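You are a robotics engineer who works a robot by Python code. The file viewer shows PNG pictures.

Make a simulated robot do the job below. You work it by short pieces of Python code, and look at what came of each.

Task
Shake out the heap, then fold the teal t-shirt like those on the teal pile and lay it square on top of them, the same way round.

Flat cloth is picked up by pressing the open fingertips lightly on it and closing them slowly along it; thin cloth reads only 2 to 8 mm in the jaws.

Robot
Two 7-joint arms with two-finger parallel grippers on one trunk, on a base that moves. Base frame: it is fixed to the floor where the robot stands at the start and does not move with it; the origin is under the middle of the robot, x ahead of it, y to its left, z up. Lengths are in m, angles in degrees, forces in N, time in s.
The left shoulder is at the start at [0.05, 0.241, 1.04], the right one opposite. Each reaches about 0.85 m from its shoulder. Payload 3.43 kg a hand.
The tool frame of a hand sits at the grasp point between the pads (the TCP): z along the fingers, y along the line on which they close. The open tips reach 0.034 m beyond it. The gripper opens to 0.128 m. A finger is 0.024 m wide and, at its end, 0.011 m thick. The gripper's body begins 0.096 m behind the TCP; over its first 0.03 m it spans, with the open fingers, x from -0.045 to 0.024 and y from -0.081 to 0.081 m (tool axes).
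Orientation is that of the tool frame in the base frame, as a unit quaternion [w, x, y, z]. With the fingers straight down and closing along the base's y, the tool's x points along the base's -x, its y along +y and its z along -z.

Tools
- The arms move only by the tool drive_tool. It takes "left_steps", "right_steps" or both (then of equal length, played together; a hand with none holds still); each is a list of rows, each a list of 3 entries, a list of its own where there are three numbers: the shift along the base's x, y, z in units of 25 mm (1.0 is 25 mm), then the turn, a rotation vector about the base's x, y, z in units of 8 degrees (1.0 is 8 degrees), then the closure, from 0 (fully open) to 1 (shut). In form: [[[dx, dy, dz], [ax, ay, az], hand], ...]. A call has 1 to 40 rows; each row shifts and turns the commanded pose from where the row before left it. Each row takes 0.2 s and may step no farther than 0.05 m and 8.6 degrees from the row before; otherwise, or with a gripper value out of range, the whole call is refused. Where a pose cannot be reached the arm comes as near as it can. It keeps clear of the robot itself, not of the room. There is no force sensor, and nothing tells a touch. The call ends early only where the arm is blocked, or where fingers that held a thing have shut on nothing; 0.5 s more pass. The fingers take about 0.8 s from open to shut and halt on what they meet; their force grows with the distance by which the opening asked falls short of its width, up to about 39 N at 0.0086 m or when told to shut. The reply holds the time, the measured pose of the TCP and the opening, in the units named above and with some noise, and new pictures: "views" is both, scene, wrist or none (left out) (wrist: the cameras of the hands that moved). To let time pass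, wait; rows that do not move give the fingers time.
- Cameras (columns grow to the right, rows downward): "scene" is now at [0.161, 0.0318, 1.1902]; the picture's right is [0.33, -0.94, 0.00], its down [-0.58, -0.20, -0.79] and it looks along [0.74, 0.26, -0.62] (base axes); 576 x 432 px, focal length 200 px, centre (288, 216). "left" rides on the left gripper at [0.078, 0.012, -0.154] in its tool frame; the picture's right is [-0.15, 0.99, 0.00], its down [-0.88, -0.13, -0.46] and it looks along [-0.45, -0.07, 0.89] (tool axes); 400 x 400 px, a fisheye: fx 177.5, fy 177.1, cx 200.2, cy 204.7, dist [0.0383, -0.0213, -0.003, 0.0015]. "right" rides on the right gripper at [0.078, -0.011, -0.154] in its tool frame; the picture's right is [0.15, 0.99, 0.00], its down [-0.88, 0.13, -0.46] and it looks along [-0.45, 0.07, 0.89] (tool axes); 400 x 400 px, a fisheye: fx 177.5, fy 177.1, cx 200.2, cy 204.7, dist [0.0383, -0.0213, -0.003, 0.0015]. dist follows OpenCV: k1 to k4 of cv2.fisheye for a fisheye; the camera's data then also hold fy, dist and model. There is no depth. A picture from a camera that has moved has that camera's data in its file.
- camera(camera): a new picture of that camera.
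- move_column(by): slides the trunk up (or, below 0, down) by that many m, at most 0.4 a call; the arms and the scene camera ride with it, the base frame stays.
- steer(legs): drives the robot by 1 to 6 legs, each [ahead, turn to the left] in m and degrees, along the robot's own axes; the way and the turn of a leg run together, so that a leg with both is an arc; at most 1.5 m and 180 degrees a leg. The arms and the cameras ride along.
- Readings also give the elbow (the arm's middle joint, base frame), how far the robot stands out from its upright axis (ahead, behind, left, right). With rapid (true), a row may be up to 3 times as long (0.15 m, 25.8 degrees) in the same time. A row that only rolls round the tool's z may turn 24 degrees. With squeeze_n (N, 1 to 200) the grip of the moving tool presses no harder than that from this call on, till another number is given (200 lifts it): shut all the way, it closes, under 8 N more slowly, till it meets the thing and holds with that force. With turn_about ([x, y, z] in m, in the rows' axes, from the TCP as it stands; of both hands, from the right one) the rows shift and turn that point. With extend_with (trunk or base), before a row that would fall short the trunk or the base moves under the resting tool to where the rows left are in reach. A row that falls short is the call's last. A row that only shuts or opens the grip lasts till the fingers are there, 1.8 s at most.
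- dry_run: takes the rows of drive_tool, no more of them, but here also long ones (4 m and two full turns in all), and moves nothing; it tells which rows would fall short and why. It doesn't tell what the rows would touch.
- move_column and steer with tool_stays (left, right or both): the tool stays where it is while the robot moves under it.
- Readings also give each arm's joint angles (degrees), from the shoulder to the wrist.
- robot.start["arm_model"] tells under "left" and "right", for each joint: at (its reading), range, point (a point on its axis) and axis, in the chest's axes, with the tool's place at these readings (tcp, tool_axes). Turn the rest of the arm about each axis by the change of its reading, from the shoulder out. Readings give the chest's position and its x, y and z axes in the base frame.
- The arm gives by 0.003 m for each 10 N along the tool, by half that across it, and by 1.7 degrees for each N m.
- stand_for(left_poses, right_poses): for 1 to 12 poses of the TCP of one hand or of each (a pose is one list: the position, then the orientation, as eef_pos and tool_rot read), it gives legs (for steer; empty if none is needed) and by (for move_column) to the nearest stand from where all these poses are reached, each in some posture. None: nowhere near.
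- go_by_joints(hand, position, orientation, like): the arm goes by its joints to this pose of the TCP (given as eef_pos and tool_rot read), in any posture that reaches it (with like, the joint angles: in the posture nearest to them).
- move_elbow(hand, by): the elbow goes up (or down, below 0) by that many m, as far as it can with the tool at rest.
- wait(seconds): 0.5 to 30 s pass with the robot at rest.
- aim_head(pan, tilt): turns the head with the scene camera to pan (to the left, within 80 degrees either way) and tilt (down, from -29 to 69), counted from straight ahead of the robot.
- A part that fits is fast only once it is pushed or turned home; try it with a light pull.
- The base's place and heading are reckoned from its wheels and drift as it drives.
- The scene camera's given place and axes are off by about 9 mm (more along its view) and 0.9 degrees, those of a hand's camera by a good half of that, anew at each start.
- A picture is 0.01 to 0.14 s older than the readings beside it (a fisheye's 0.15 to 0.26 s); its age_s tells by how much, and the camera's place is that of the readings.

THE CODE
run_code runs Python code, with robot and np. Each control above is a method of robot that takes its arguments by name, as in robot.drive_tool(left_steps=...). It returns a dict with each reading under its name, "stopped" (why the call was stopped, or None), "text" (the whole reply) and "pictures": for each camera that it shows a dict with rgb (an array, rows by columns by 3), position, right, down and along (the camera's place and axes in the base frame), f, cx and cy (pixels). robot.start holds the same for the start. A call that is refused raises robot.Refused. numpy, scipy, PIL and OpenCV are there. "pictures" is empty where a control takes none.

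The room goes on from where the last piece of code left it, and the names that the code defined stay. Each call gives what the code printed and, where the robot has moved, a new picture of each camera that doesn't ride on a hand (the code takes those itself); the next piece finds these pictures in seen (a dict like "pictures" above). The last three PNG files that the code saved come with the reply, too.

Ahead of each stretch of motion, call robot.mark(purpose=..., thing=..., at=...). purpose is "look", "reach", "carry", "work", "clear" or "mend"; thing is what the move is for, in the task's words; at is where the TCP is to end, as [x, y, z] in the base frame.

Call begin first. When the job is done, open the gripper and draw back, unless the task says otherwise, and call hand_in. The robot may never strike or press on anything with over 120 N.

Request:
begin()

```text
The code runs in /workdir/runs/start0.
time_s: 0.0
left_eef_pos: [0.3416, 0.1478, 1.1054]
left_tool_rot: [0.001, 0.002, 1.0, 0.001]
left_grip_width: 0.128
left_joint angles: [150.7, 33.5, -109.4, 98.3, 140.6, -100.5, 60.6]
left_elbow: [0.187, 0.396, 1.271]
right_eef_pos: [0.3402, -0.1509, 1.0255]
right_tool_rot: [0.0, -0.003, 1.0, 0.003]
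right_grip_width: 0.128
right_joint angles: [133.0, 40.6, -96.7, 111.7, -51.8, 97.7, -108.4]
right_elbow: [0.233, -0.428, 1.208]
trunk travel left (down, up): [-0.211, 0.19]
robot x, y, heading: [-0.0004, 0.0011, -0.0]
stands out: [0.39, 0.28, 0.46, 0.49]
chest position: [0.0, -0.0, 1.04]
chest axes: [[1.0, 0.0, 0.0], [0.0, 1.0, 0.0], [0.0, 0.0, 1.0]]
head pan, tilt: [19.2, 38.0]
at 0 s; pictures: scene
```

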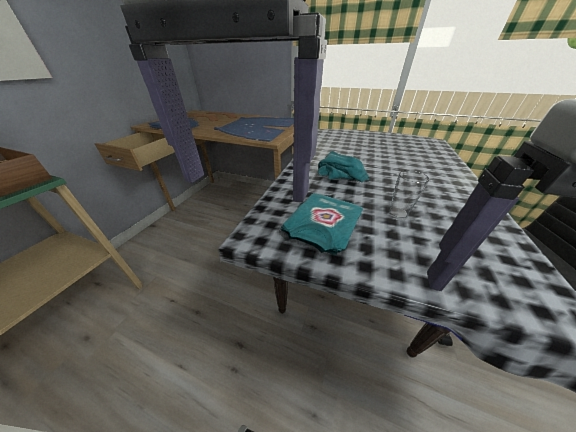

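```python
import json
from PIL import Image
print({k:(v if k not in('pictures','text') else None) for k,v in robot.start.items()})
def save(p,name,scale=2):
    im=Image.fromarray(p['rgb']); im=im.resize((im.width*scale,im.height*scale),Image.LANCZOS); im.save(name)
for c in ['scene','left','right']:
    r=robot.camera(camera=c)
    p=r['pictures'][c]
    print(c,{k:v for k,v in p.items() if k!='rgb'})
    save(p,c+'.png',2 if c!='scene' else 3)
```

```text
{'stopped': None, 'text': None, 'time_s': 0.0, 'left_eef_pos': [0.3416, 0.1478, 1.1054], 'left_tool_rot': [0.001, 0.002, 1.0, 0.001], 'left_grip_width': 0.128, 'left_joint angles': [150.7, 33.5, -109.4, 98.3, 140.6, -100.5, 60.6], 'left_elbow': [0.187, 0.396, 1.271], 'right_eef_pos': [0.3402, -0.1509, 1.0255], 'right_tool_rot': [0.0, -0.003, 1.0, 0.003], 'right_grip_width': 0.128, 'right_joint angles': [133.0, 40.6, -96.7, 111.7, -51.8, 97.7, -108.4], 'right_elbow': [0.233, -0.428, 1.208], 'trunk travel left (down, up)': [-0.211, 0.19], 'robot x, y, heading': [-0.0004, 0.0011, -0.0], 'stands out': [0.39, 0.28, 0.46, 0.49], 'chest position': [0.0, -0.0, 1.04], 'chest axes': [[1.0, 0.0, 0.0], [0.0, 1.0, 0.0], [0.0, 0.0, 1.0]], 'head pan, tilt': [19.2, 38.0], 'pictures': None, 'arm_model': {'left': {'at': [150.7, 33.46, -109.39, 98.3, 140.64, -100.52, 60.58], 'range': [[-66.0, 170.0], [-23.0, 147.0], [-147.0, 147.0], [2.0, 144.0], [-164.0, 164.0], [-115.0, 115.0], [-172.0, 172.0]], 'point': [[0.05, 0.1767, 0.0], [0.05, 0.2411, 0.0], [0.088, 0.2924, 0.0677], [0.1875, 0.3963, 0.2314], [0.2431, 0.3226, 0.2641], [0.341, 0.1475, 0.3015], [0.3411, 0.1475, 0.2465]], 'axis': [[0.0, -1.0, 0.0], [-0.872, 0.0, 0.4894], [-0.4083, -0.5513, -0.7275], [0.7329, 0.277, -0.6213], [-0.4794, 0.8583, -0.1829], [-0.8728, -0.4881, -0.0029], [-0.0026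, -0.0012, 1.0]], 'slides': [False, False, False, False, False, False, False], 'tcp': [0.3416, 0.1478, 0.0655], 'tool_axes': [[-1.0, 0.0036, -0.0026], [0.0036, 1.0, 0.0012], [0.0026, 0.0012, -1.0]]}, 'right': {'at': [132.98, 40.62, -96.68, 111.69, -51.75, 97.72, -108.36], 'range': [[-66.0, 170.0], [-23.0, 147.0], [-147.0, 147.0], [2.0, 144.0], [-164.0, 164.0], [-115.0, 115.0], [-172.0, 172.0]], 'point': [[0.05, -0.1768, 0.0], [0.05, -0.2412, 0.0], [0.1016, -0.3017, 0.0481], [0.2332, -0.4279, 0.1675], [0.2772, -0.3441, 0.1931], [0.34, -0.1521, 0.2215], [0.34, -0.1518, 0.1665]], 'axis': [[0.0, -1.0, 0.0], [0.6817, 0.0, -0.7316], [0.5553, -0.651, 0.5175], [-0.6217, 0.0883, 0.7783], [0.308, 0.9412, 0.1392], [-0.9505, 0.3109, 0.0009], [0.0007, 0.005, -1.0]], 'slides': [False, False, False, False, False, False, False], 'tcp': [0.3402, -0.1509, -0.0145], 'tool_axes': [[-1.0, -0.0044, -0.0007], [-0.0044, 1.0, 0.005], [0.0007, 0.005, -1.0]]}}}
scene {'position': array([0.161 , 0.0318, 1.1902]), 'right': array([ 0.3293, -0.9442,  0.    ]), 'down': array([-0.5809, -0.2026, -0.7883]), 'along': array([ 0.7444,  0.2596, -0.6152]), 'f': 199.9, 'cx': 288.0, 'cy': 216.0, 'age_s': 0.042}
left {'position': array([0.2651, 0.1599, 1.2589]), 'right': array([0.1514, 0.9885, 0.0012]), 'down': array([ 0.8786, -0.135 ,  0.4582]), 'along': array([ 0.4531, -0.0683, -0.8888]), 'f': 177.5, 'cx': 200.2, 'cy': 204.7, 'fy': 177.1, 'dist': array([ 0.0383, -0.0213, -0.003 ,  0.0015]), 'model': 'fisheye', 'age_s': 0.179}
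right {'position': array([ 0.2633, -0.1633,  1.1782]), 'right': array([-0.1496,  0.9888,  0.0043]), 'down': array([0.8797, 0.1311, 0.4572]), 'along': array([ 0.4515,  0.0722, -0.8894]), 'f': 177.5, 'cx': 200.2, 'cy': 204.7, 'fy': 177.1, 'dist': array([ 0.0383, -0.0213, -0.003 ,  0.0015]), 'model': 'fisheye', 'age_s': 0.235}
at 0 s; pictures: scene.png, left.png, right.png
```

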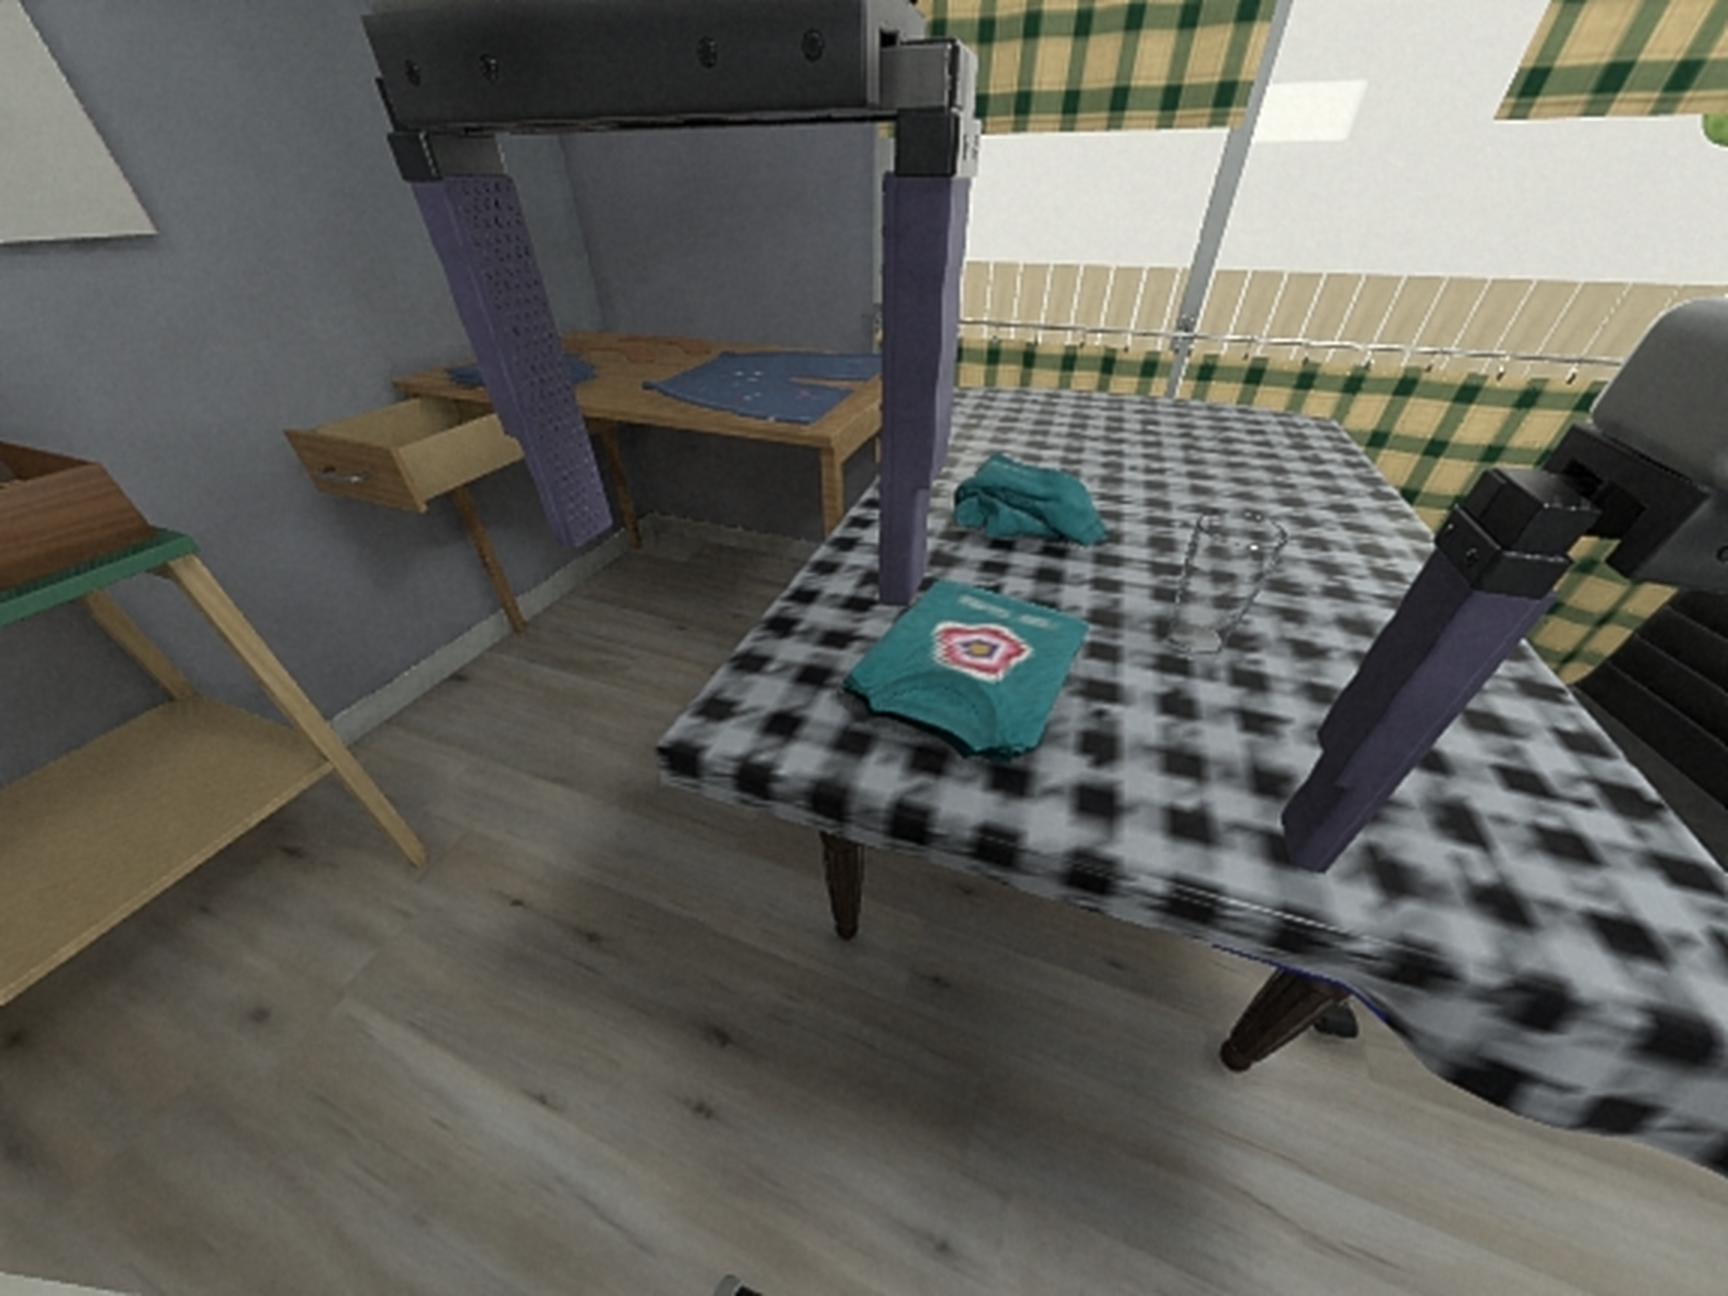

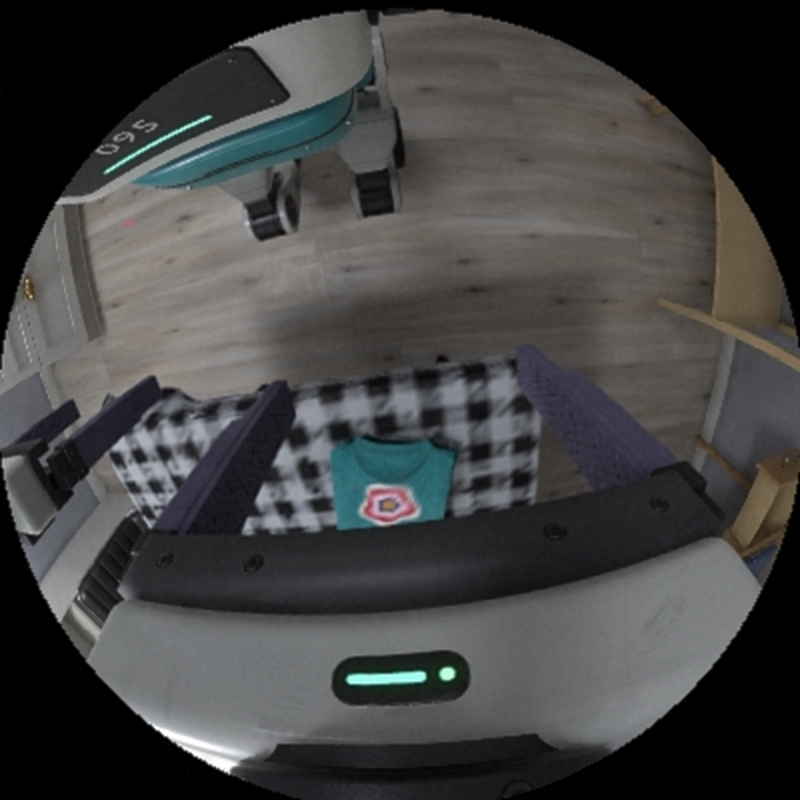

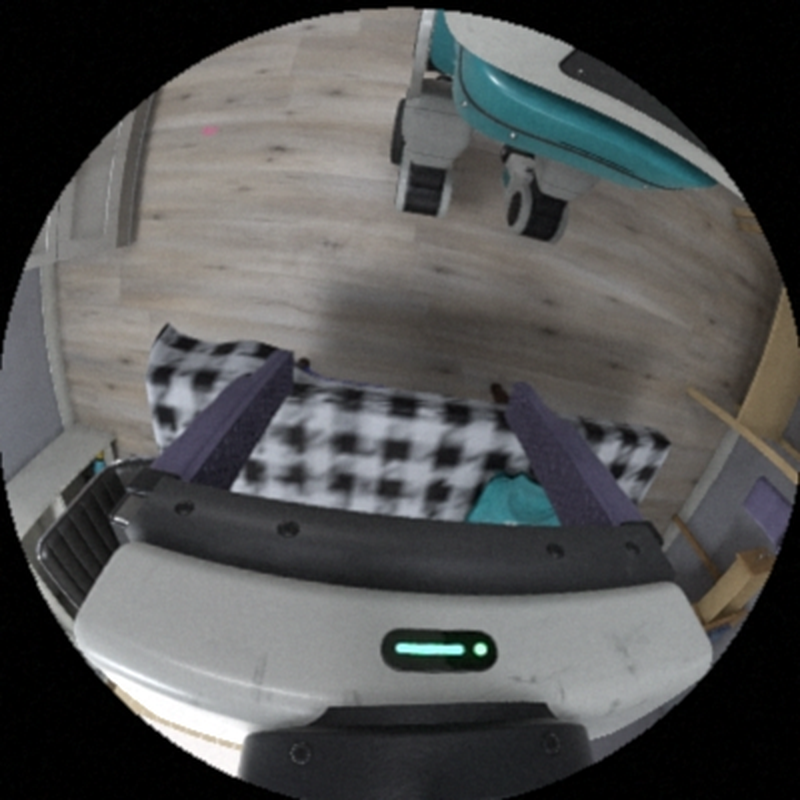

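```python
import cv2
from scipy.spatial.transform import Rotation as R
def ray(p,u,v):
    if p.get('model')=='fisheye':
        K=np.array([[p['f'],0,p['cx']],[0,p['fy'],p['cy']],[0,0,1.]])
        x=(u-p['cx'])/p['f']; y=(v-p['cy'])/p['fy']; td=np.hypot(x,y); th=td; k=p['dist']
        for _ in range(20):
            f=th*(1+k[0]*th**2+k[1]*th**4+k[2]*th**6+k[3]*th**8)-td
            df=1+3*k[0]*th**2+5*k[1]*th**4+7*k[2]*th**6+9*k[3]*th**8
            th-=f/df
        s=np.sin(th)/max(td,1e-9)
        d=np.array([x*s,y*s,np.cos(th)])
    else:
        d=np.array([(u-p['cx'])/p['f'],(v-p['cy'])/p['f'],1.])
    d=d[0]*np.array(p['right'])+d[1]*np.array(p['down'])+d[2]*np.array(p['along'])
    return np.array(p['position']),d/np.linalg.norm(d)
def proj(p,P):
    P=np.asarray(P,float); D=P-np.array(p['position'])
    x=D@np.array(p['right']);y=D@np.array(p['down']);z=D@np.array(p['along'])
    if p.get('model')=='fisheye':
        r=np.hypot(x,y); th=np.arctan2(r,z);k=p['dist']
        td=th*(1+k[0]*th**2+k[1]*th**4+k[2]*th**6+k[3]*th**8)
        return np.stack([p['cx']+p['f']*td*x/np.maximum(r,1e-9),p['cy']+p['fy']*td*y/np.maximum(r,1e-9)],-1)
    z=np.maximum(z,1e-6)
    return np.stack([p['cx']+p['f']*x/z,p['cy']+p['f']*y/z],-1)
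def onz(p,u,v,z):
    o,d=ray(p,u,v); return o+d*(z-o[2])/d[2]
def tri(*obs):
    A=np.zeros((3,3));b=np.zeros(3);rs=[]
    for p,u,v in obs:
        o,d=ray(p,u,v);M=np.eye(3)-np.outer(d,d);A+=M;b+=M@o;rs.append((o,M))
    X=np.linalg.solve(A,b)
    return X,[round(float(np.linalg.norm(M@(X-o))),4) for o,M in rs]
def cam(c): return robot.camera(camera=c)['pictures'][c]
def ortho(p,z,xr,yr,res=0.001,name=None,grid=0.05):
    xs=np.arange(xr[1],xr[0],-res); ys=np.arange(yr[1],yr[0],-res)
    Y,X=np.meshgrid(ys,xs)
    uv=proj(p,np.stack([X,Y,np.full_like(X,z)],-1)).astype(np.float32)
    im=cv2.remap(p['rgb'],uv[...,0],uv[...,1],cv2.INTER_CUBIC)
    if name:
        im2=im.copy()
        if grid:
            for x in np.arange(np.ceil(xr[0]/grid)*grid,xr[1],grid):
                r=int(round((xr[1]-x)/res)); cv2.line(im2,(0,r),(12,r),(255,255,0),1); cv2.putText(im2,'%.2f'%x,(14,r+4),0,0.4,(255,255,0),1)
                for y in np.arange(np.ceil(yr[0]/grid)*grid,yr[1],grid):
                    c=int(round((yr[1]-y)/res)); cv2.circle(im2,(c,r),1,(255,255,0),-1)
            for y in np.arange(np.ceil(yr[0]/grid)*grid,yr[1],grid):
                c=int(round((yr[1]-y)/res)); cv2.line(im2,(c,0),(c,12),(255,255,0),1); cv2.putText(im2,'%.2f'%y,(c-16,24),0,0.35,(255,255,0),1)
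        Image.fromarray(im2).save(name)
    return im
def crop(p,box,name,scale=6):
    im=Image.fromarray(p['rgb']).crop(box); im.resize((im.width*scale,im.height*scale),Image.BICUBIC).save(name)
S0=cam('scene');L0=cam('left');R0=cam('right')
f=lambda u,s:(u+0.5)/s-0.5
print('flower',tri((S0,f(980,3),f(648,3)),(L0,f(388,2),f(505,2))))
print('corner',tri((S0,f(660,3),f(745,3)),(R0,f(669,2),f(437,2))))
crop(S0,(260,130,450,270),'a.png',7)
crop(L0,(140,190,260,280),'b.png',8)
```

```text
flower (array([0.66777784, 0.0787643 , 0.80875199]), [0.0035, 0.0035])
corner (array([0.47017485, 0.34938974, 0.75296064]), [0.0077, 0.0077])
at 0 s; pictures: a.png, b.png
```

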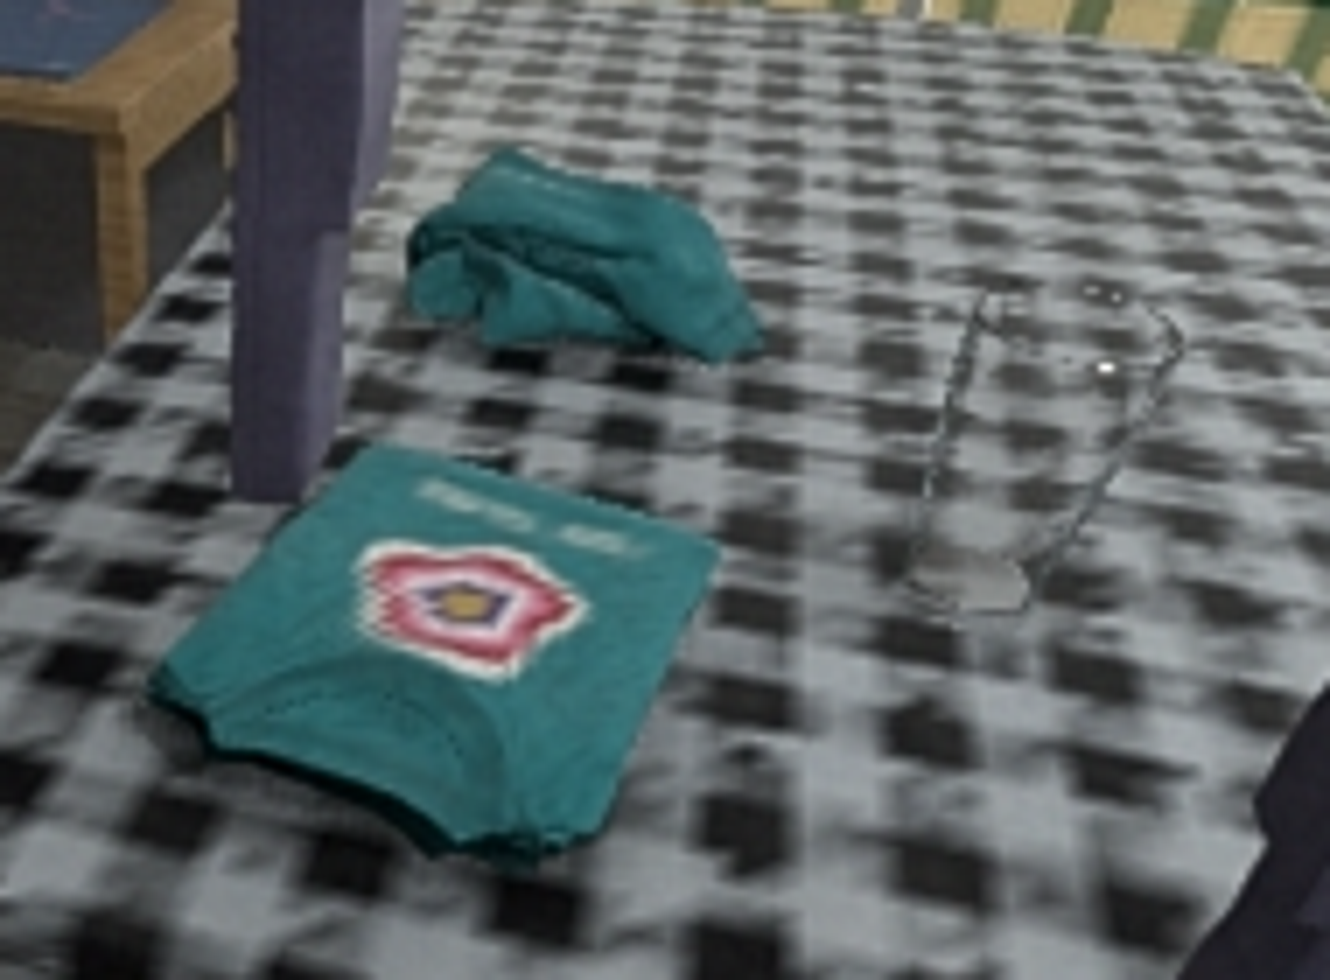

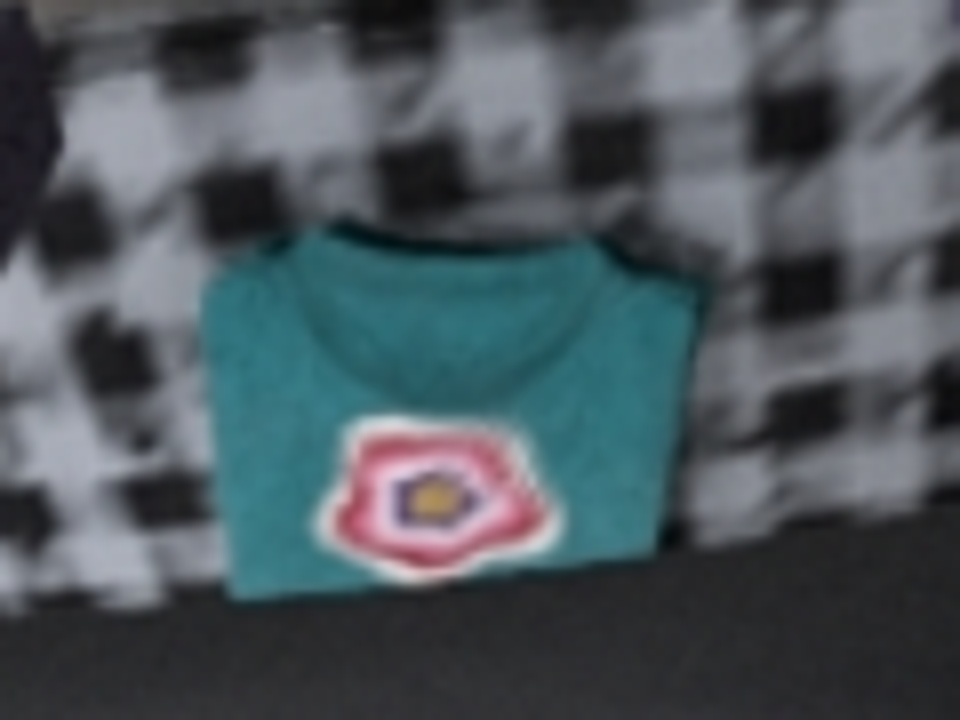

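```python
ortho(S0,0.76,(0.3,1.9),(-0.9,0.6),0.0015,'a.png',0.1)
i1=ortho(L0,0.76,(0.3,0.8),(-0.7,0.5),0.0015,'b.png',0.1)
i2=ortho(R0,0.76,(0.3,0.8),(-0.7,0.5),0.0015,'c.png',0.1)
```

```text
at 0 s; pictures: a.png, b.png, c.png
```

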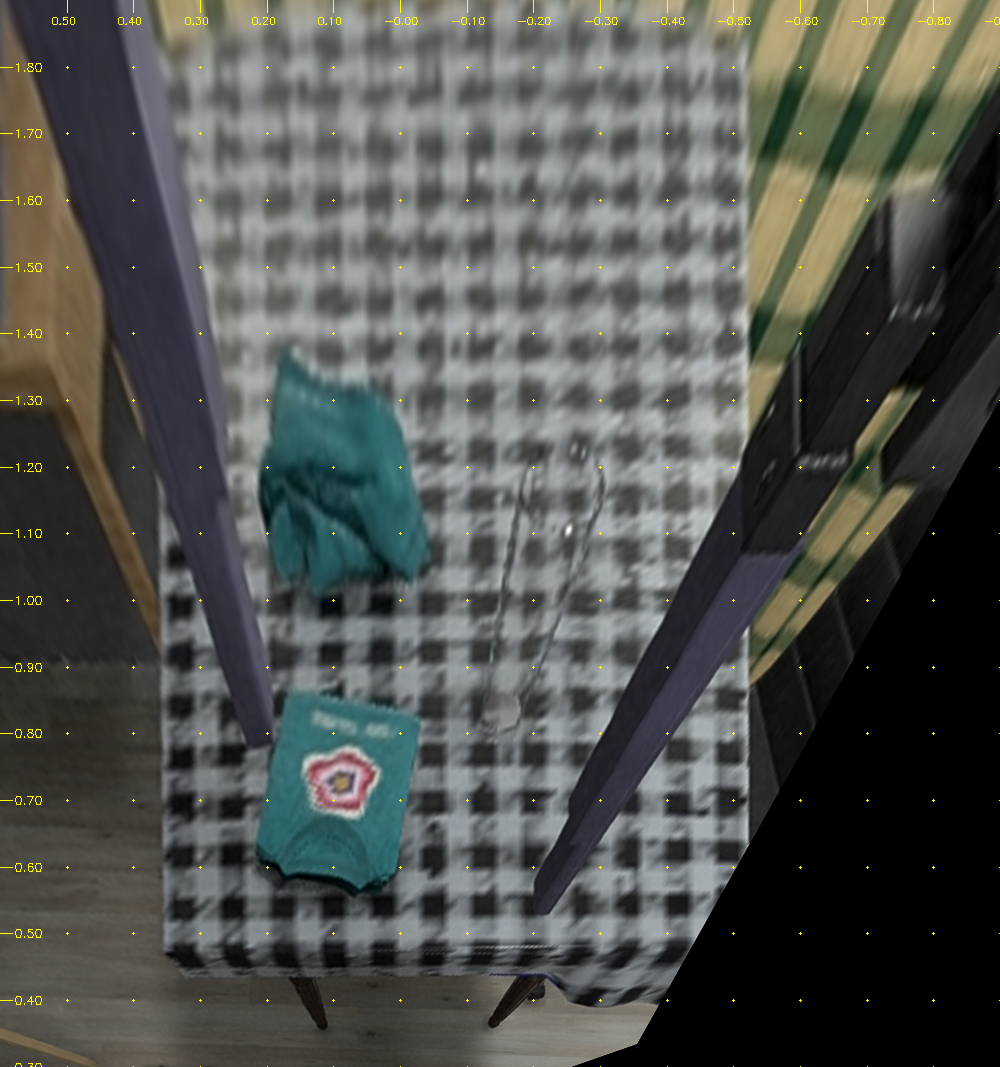

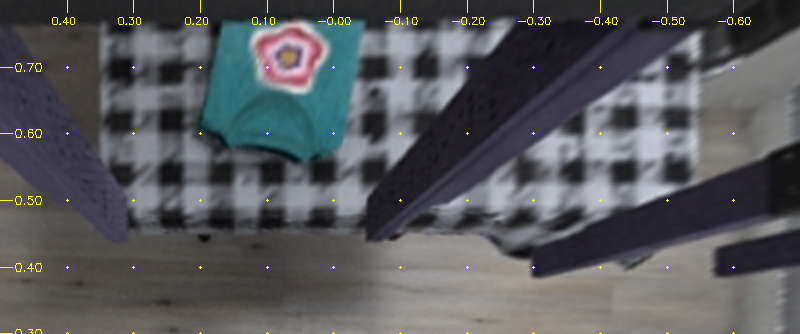

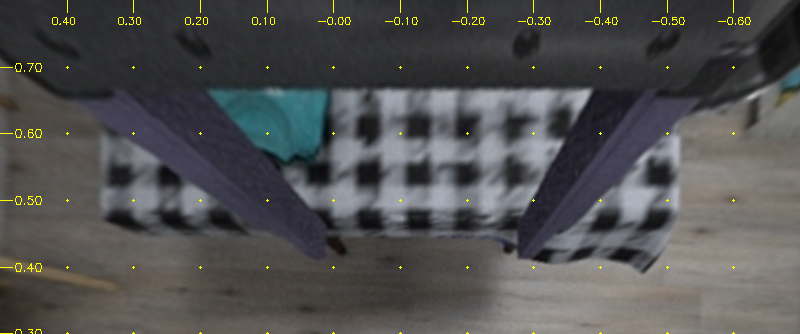

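```python
ortho(S0,0.0,(-0.5,2.8),(-1.5,2.3),0.004,'a.png',0.25)
ortho(L0,0.0,(-1.2,2.0),(-2.0,2.3),0.004,'b.png',0.25)
ortho(S0,0.75,(0.0,2.5),(-0.9,2.0),0.003,'c.png',0.25)
```

```text
at 0 s; pictures: a.png, b.png, c.png
```

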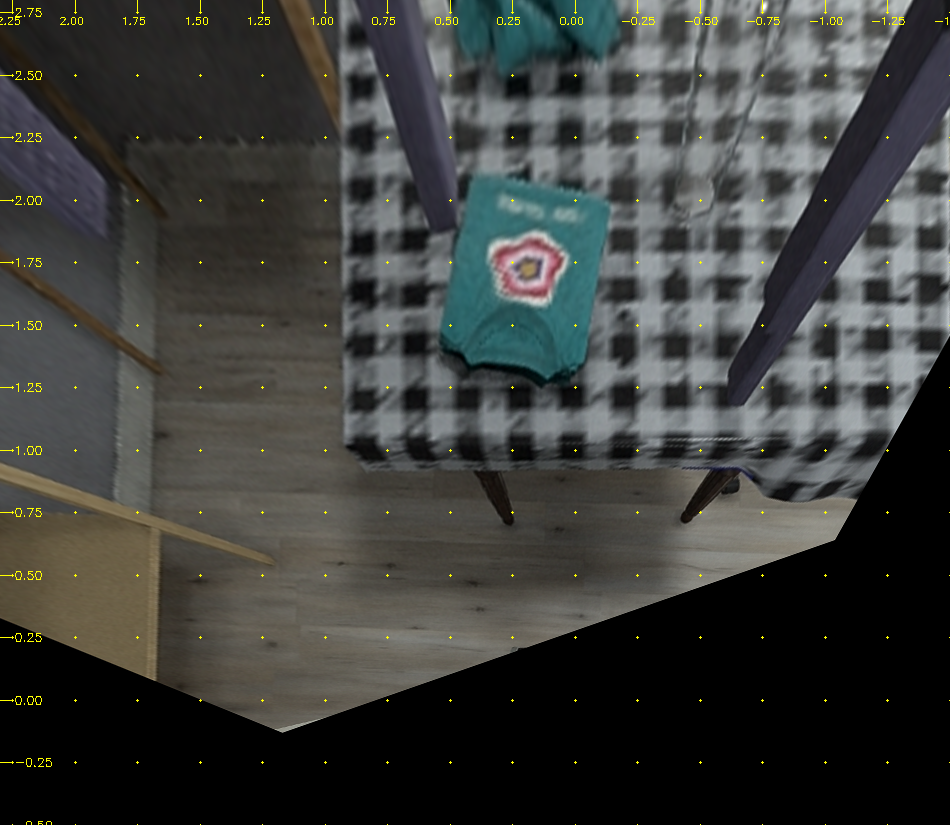

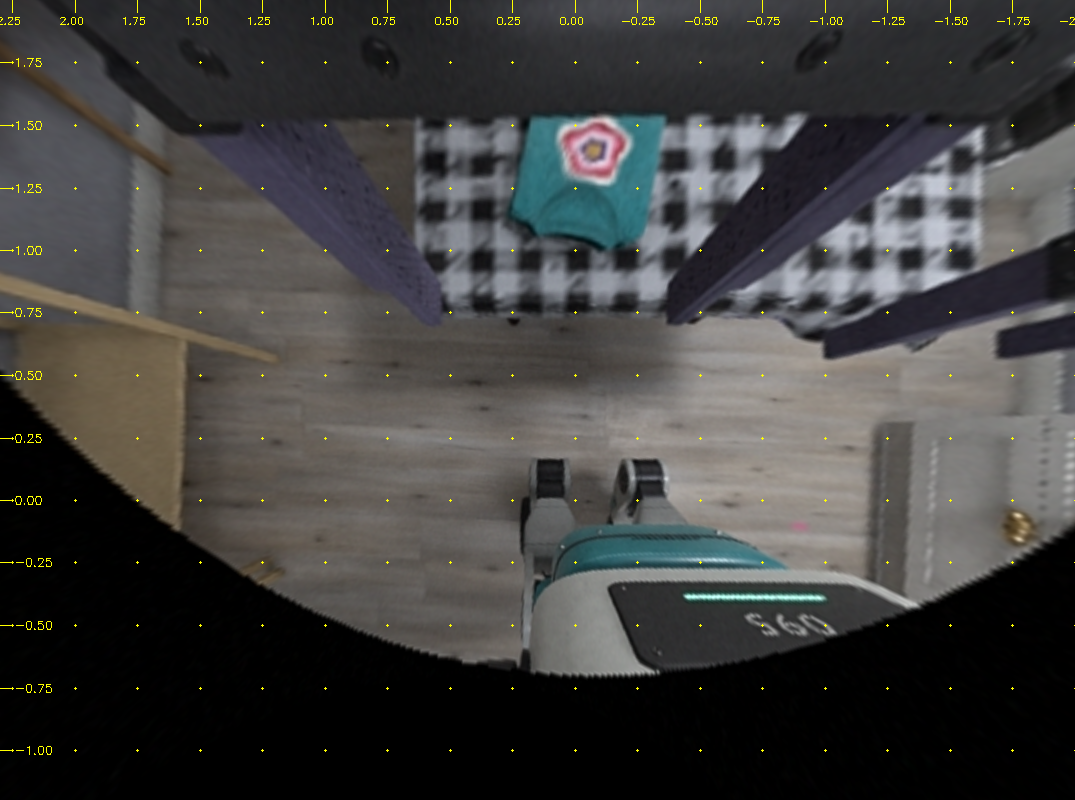

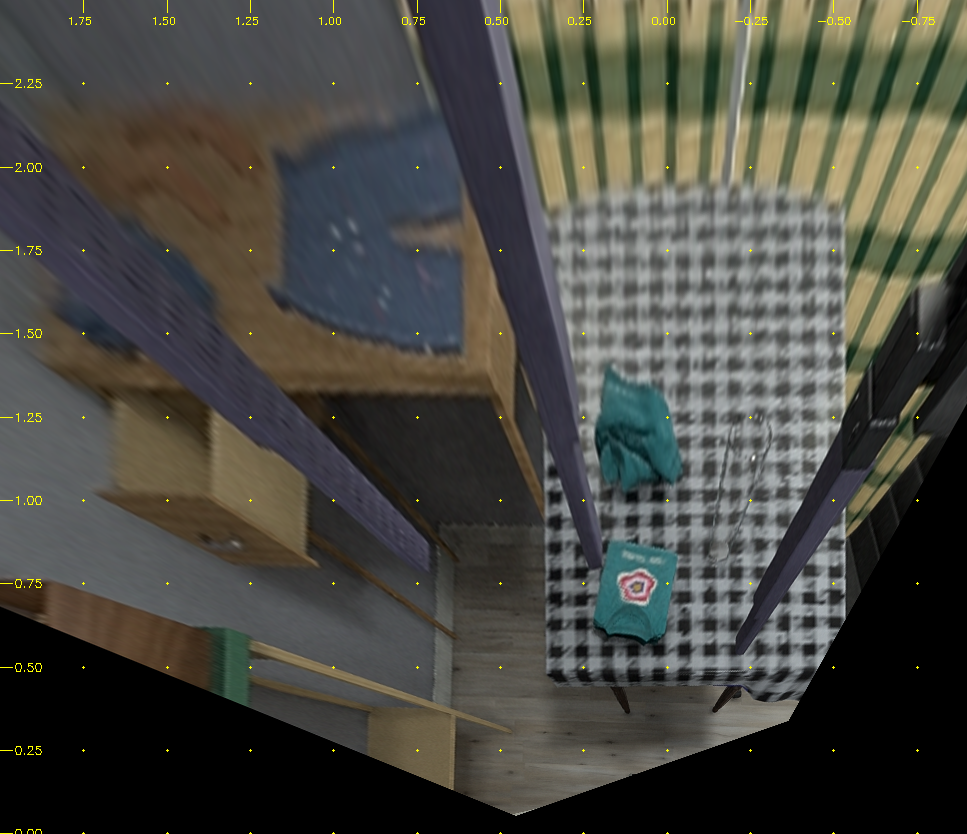

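```python
crop(L0,(20,0,230,130),'a.png',6)
crop(R0,(180,0,390,130),'b.png',6)
```

```text
at 0 s; pictures: a.png, b.png
```

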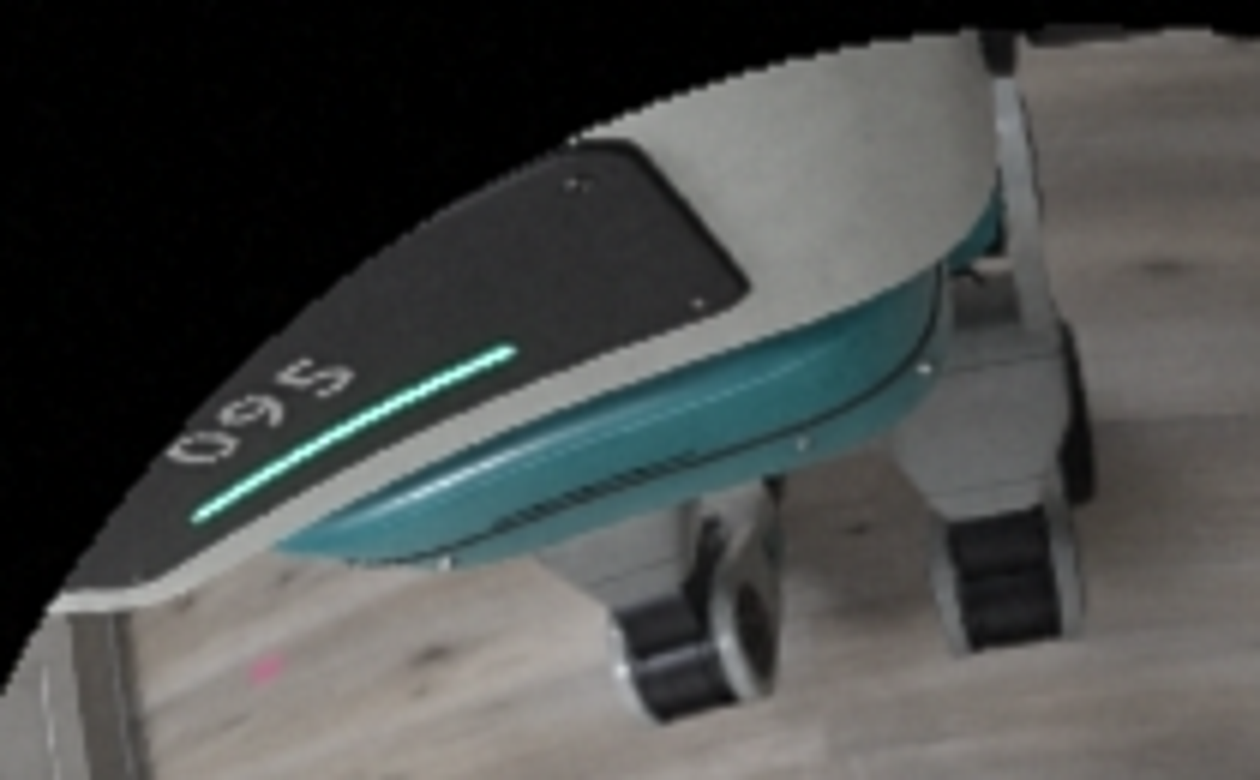

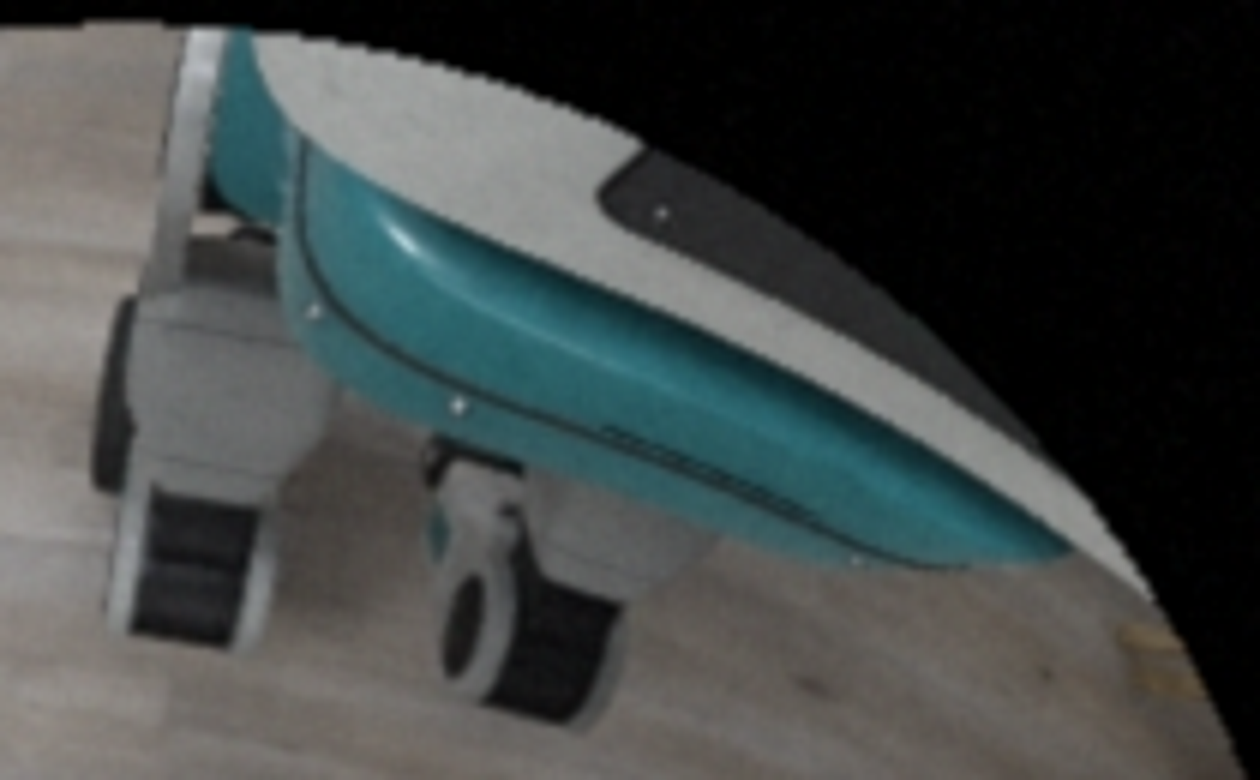

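```python
g=lambda u,v,x0,y0,s:(x0+f(u,s),y0+f(v,s))
print(tri((L0,*g(803,442,20,0,6)),(R0,*g(858,560,180,0,6))))
print(tri((L0,*g(447,563,20,0,6)),(R0,*g(460,404,180,0,6))))
print('wheel L front',tri((L0,*g(1015,645,20,0,6)),(R0,*g(530,718,180,0,6))))
print('wheel R front',tri((L0,*g(695,712,20,0,6)),(R0,*g(182,640,180,0,6))))
print('desk',[onz(S0,f(u,3),f(v,3),0.78).round(3) for u,v in [(833,440),(393,380),(560,333)]])
print('drawer',[onz(S0,f(u,3),f(v,3),0.74).round(3) for u,v in [(285,432),(402,447)]])
print('shelf',[onz(S0,f(u,3),f(v,3),0.0).round(3) for u,v in [(420,865),(521,632)]],onz(S0,f(195,3),f(545,3),0.75))
```

```text
(array([0.13755132, 0.07505398, 0.84202938]), [0.0023, 0.0023])
(array([ 0.13902431, -0.07865409,  0.84695924]), [0.0024, 0.0024])
wheel L front (array([0.2002833 , 0.11958075, 0.42602794]), [0.001, 0.001])
wheel R front (array([ 0.19899898, -0.13050027,  0.43247298]), [0.0017, 0.0017])
desk [array([1.281, 0.49 , 0.78 ]), array([1.33 , 1.747, 0.78 ]), array([1.974, 1.77 , 0.78 ])]
drawer [array([1.029, 1.732, 0.74 ]), array([1.044, 1.392, 0.74 ])]
shelf [array([0.546, 1.206, 0.   ]), array([1.309, 1.652, 0.   ])] [0.60004492 1.27341129 0.75      ]
at 0 s; pictures: none, as the robot has not moved
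```

```python
def st(r):
    print({k:v for k,v in r.items() if k not in('pictures','text','chest axes')})
robot.mark(purpose="reach",thing="the heap (teal t-shirt)",at=[1.1,0.1,1.05])
r=robot.steer(legs=[[0,80],[0.45,0],[0.45*np.radians(80),-80],[0.2,0]])
st(r)
S1=r['pictures']['scene'];save(S1,'a.png',2)
L1=cam('left');R1=cam('right');save(L1,'b.png');save(R1,'c.png')
```

```text
{'stopped': None, 'time_s': 11.0, 'left_eef_pos': [0.9904, 0.9964, 1.1056], 'left_tool_rot': [0.001, -0.024, 1.0, 0.001], 'left_grip_width': 0.128, 'left_joint angles': [150.6, 33.5, -109.3, 98.3, 140.6, -100.6, 60.6], 'left_elbow': [0.824, 1.237, 1.271], 'right_eef_pos': [1.004, 0.6978, 1.0255], 'right_tool_rot': [0.0, -0.027, 1.0, 0.003], 'right_grip_width': 0.128, 'right_joint angles': [132.9, 40.6, -96.6, 111.7, -51.8, 97.8, -108.4], 'right_elbow': [0.911, 0.416, 1.207], 'trunk travel left (down, up)': [-0.211, 0.19], 'robot x, y, heading': [0.6606, 0.8301, 2.7], 'stands out': [0.39, 0.28, 0.46, 0.49], 'chest position': [0.6566, 0.8316, 1.04], 'head pan, tilt': [19.2, 38.0], 'cut short': 'leg 3'}
at 11 s; pictures: scene, a.png, b.png, c.png
```

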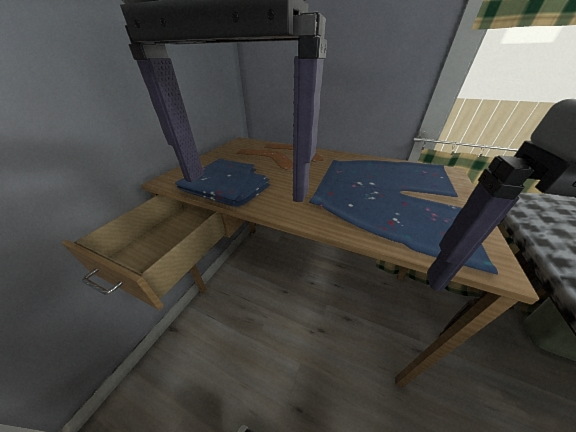

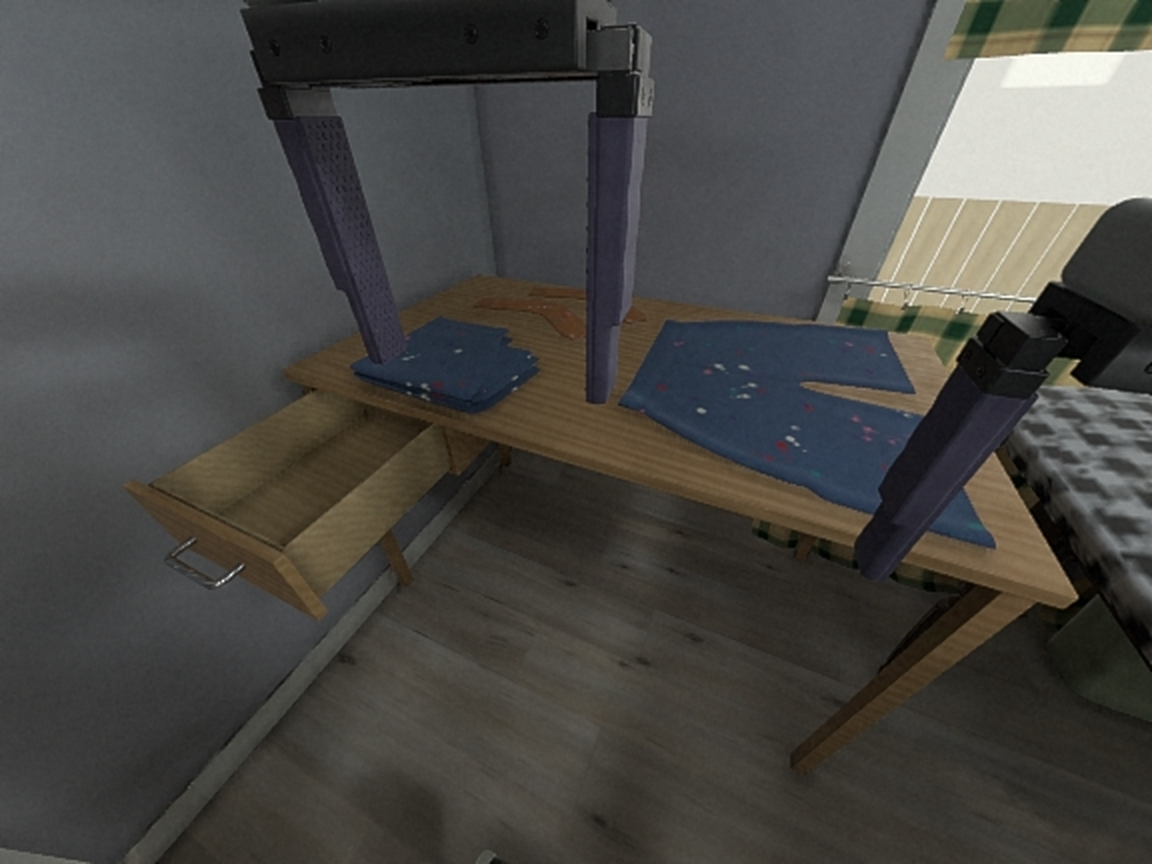

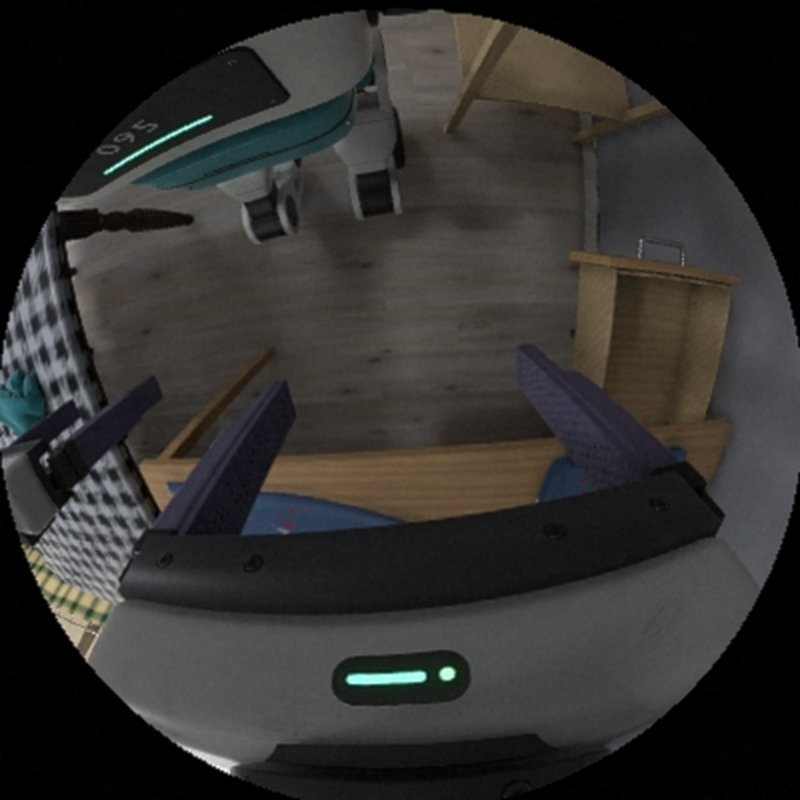

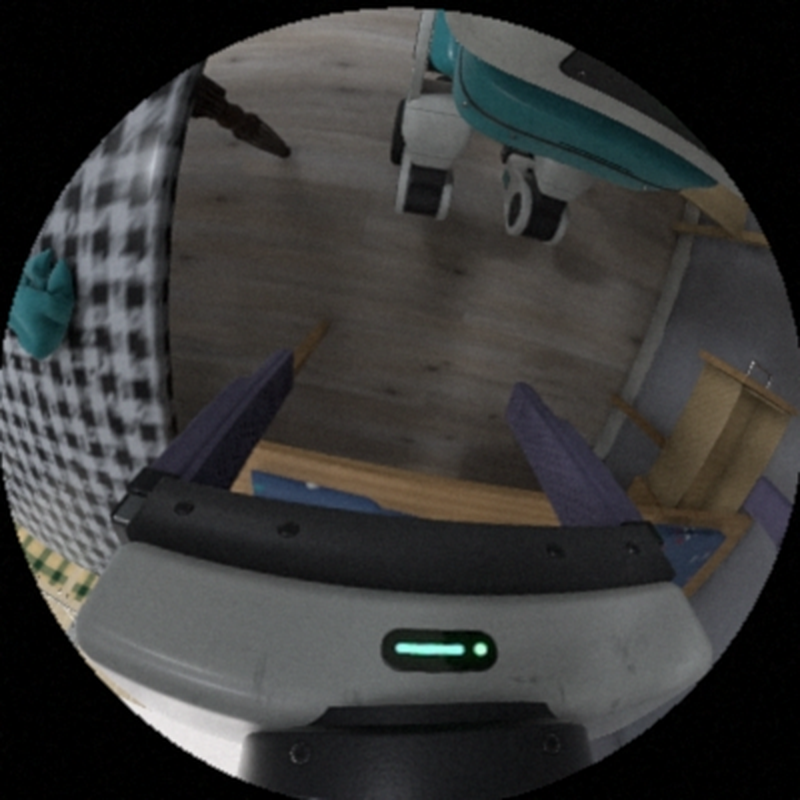

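```python
print(r['text'])
print('desk corner',tri((S1,f(1078,2),f(597,2)),(L1,f(139,2),f(461,2))),tri((S0,f(833,3),f(440,3)),(S1,f(1078,2),f(597,2))))
print('desk corner2',tri((S1,f(283,2),f(372,2)),(L1,f(730,2),f(421,2)),(R1,f(752,2),f(516,2))))
print('drawer',tri((S1,f(281,2),f(550,2)),(L1,f(571,2),f(255,2)),(R1,f(699,2),f(352,2))))
print('desk leg',onz(S1,f(801,2),f(768,2),0),onz(L1,f(273,2),f(349,2),0),onz(R1,f(326,2),f(322,2),0))
print('table leg',onz(L1,f(192,2),f(219,2),0),onz(R1,f(289,2),f(154,2),0))
ortho(R1,0.76,(0.4,1.7),(-0.3,1.7),0.002,'a.png',0.1)
ortho(L1,0.76,(0.4,1.7),(-0.3,1.7),0.002,'b.png',0.1);
```

```text
time_s: 11.0
left_eef_pos: [0.9904, 0.9964, 1.1056]
left_tool_rot: [0.001, -0.024, 1.0, 0.001]
left_grip_width: 0.128
left_joint angles: [150.6, 33.5, -109.3, 98.3, 140.6, -100.6, 60.6]
left_elbow: [0.824, 1.237, 1.271]
right_eef_pos: [1.004, 0.6978, 1.0255]
right_tool_rot: [0.0, -0.027, 1.0, 0.003]
right_grip_width: 0.128
right_joint angles: [132.9, 40.6, -96.6, 111.7, -51.8, 97.8, -108.4]
right_elbow: [0.911, 0.416, 1.207]
trunk travel left (down, up): [-0.211, 0.19]
robot x, y, heading: [0.6606, 0.8301, 2.7]
stands out: [0.39, 0.28, 0.46, 0.49]
chest position: [0.6566, 0.8316, 1.04]
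chest axes: [[0.9987, 0.0502, -0.0004], [-0.0502, 0.9987, 0.0], [0.0004, 0.0, 1.0]]
head pan, tilt: [19.2, 38.0]
cut short: leg 3
desk corner (array([1.18663827, 0.50267536, 0.83140072]), [0.0015, 0.0015]) (array([1.2223422 , 0.46795518, 0.79863395]), [0.0027, 0.0027])
desk corner2 (array([1.2511506 , 1.68003972, 0.78806684]), [0.0053, 0.0035, 0.0032])
drawer (array([0.94680652, 1.25865663, 0.75084753]), [0.0587, 0.0052, 0.0547])
desk leg [1.24715014 0.48183743 0.        ] [1.24664177 0.47964807 0.        ] [1.24011519 0.48978326 0.        ]
table leg [0.6847914  0.25045945 0.        ] [0.69253475 0.27600399 0.        ]
at 11 s; pictures: a.png, b.png
```

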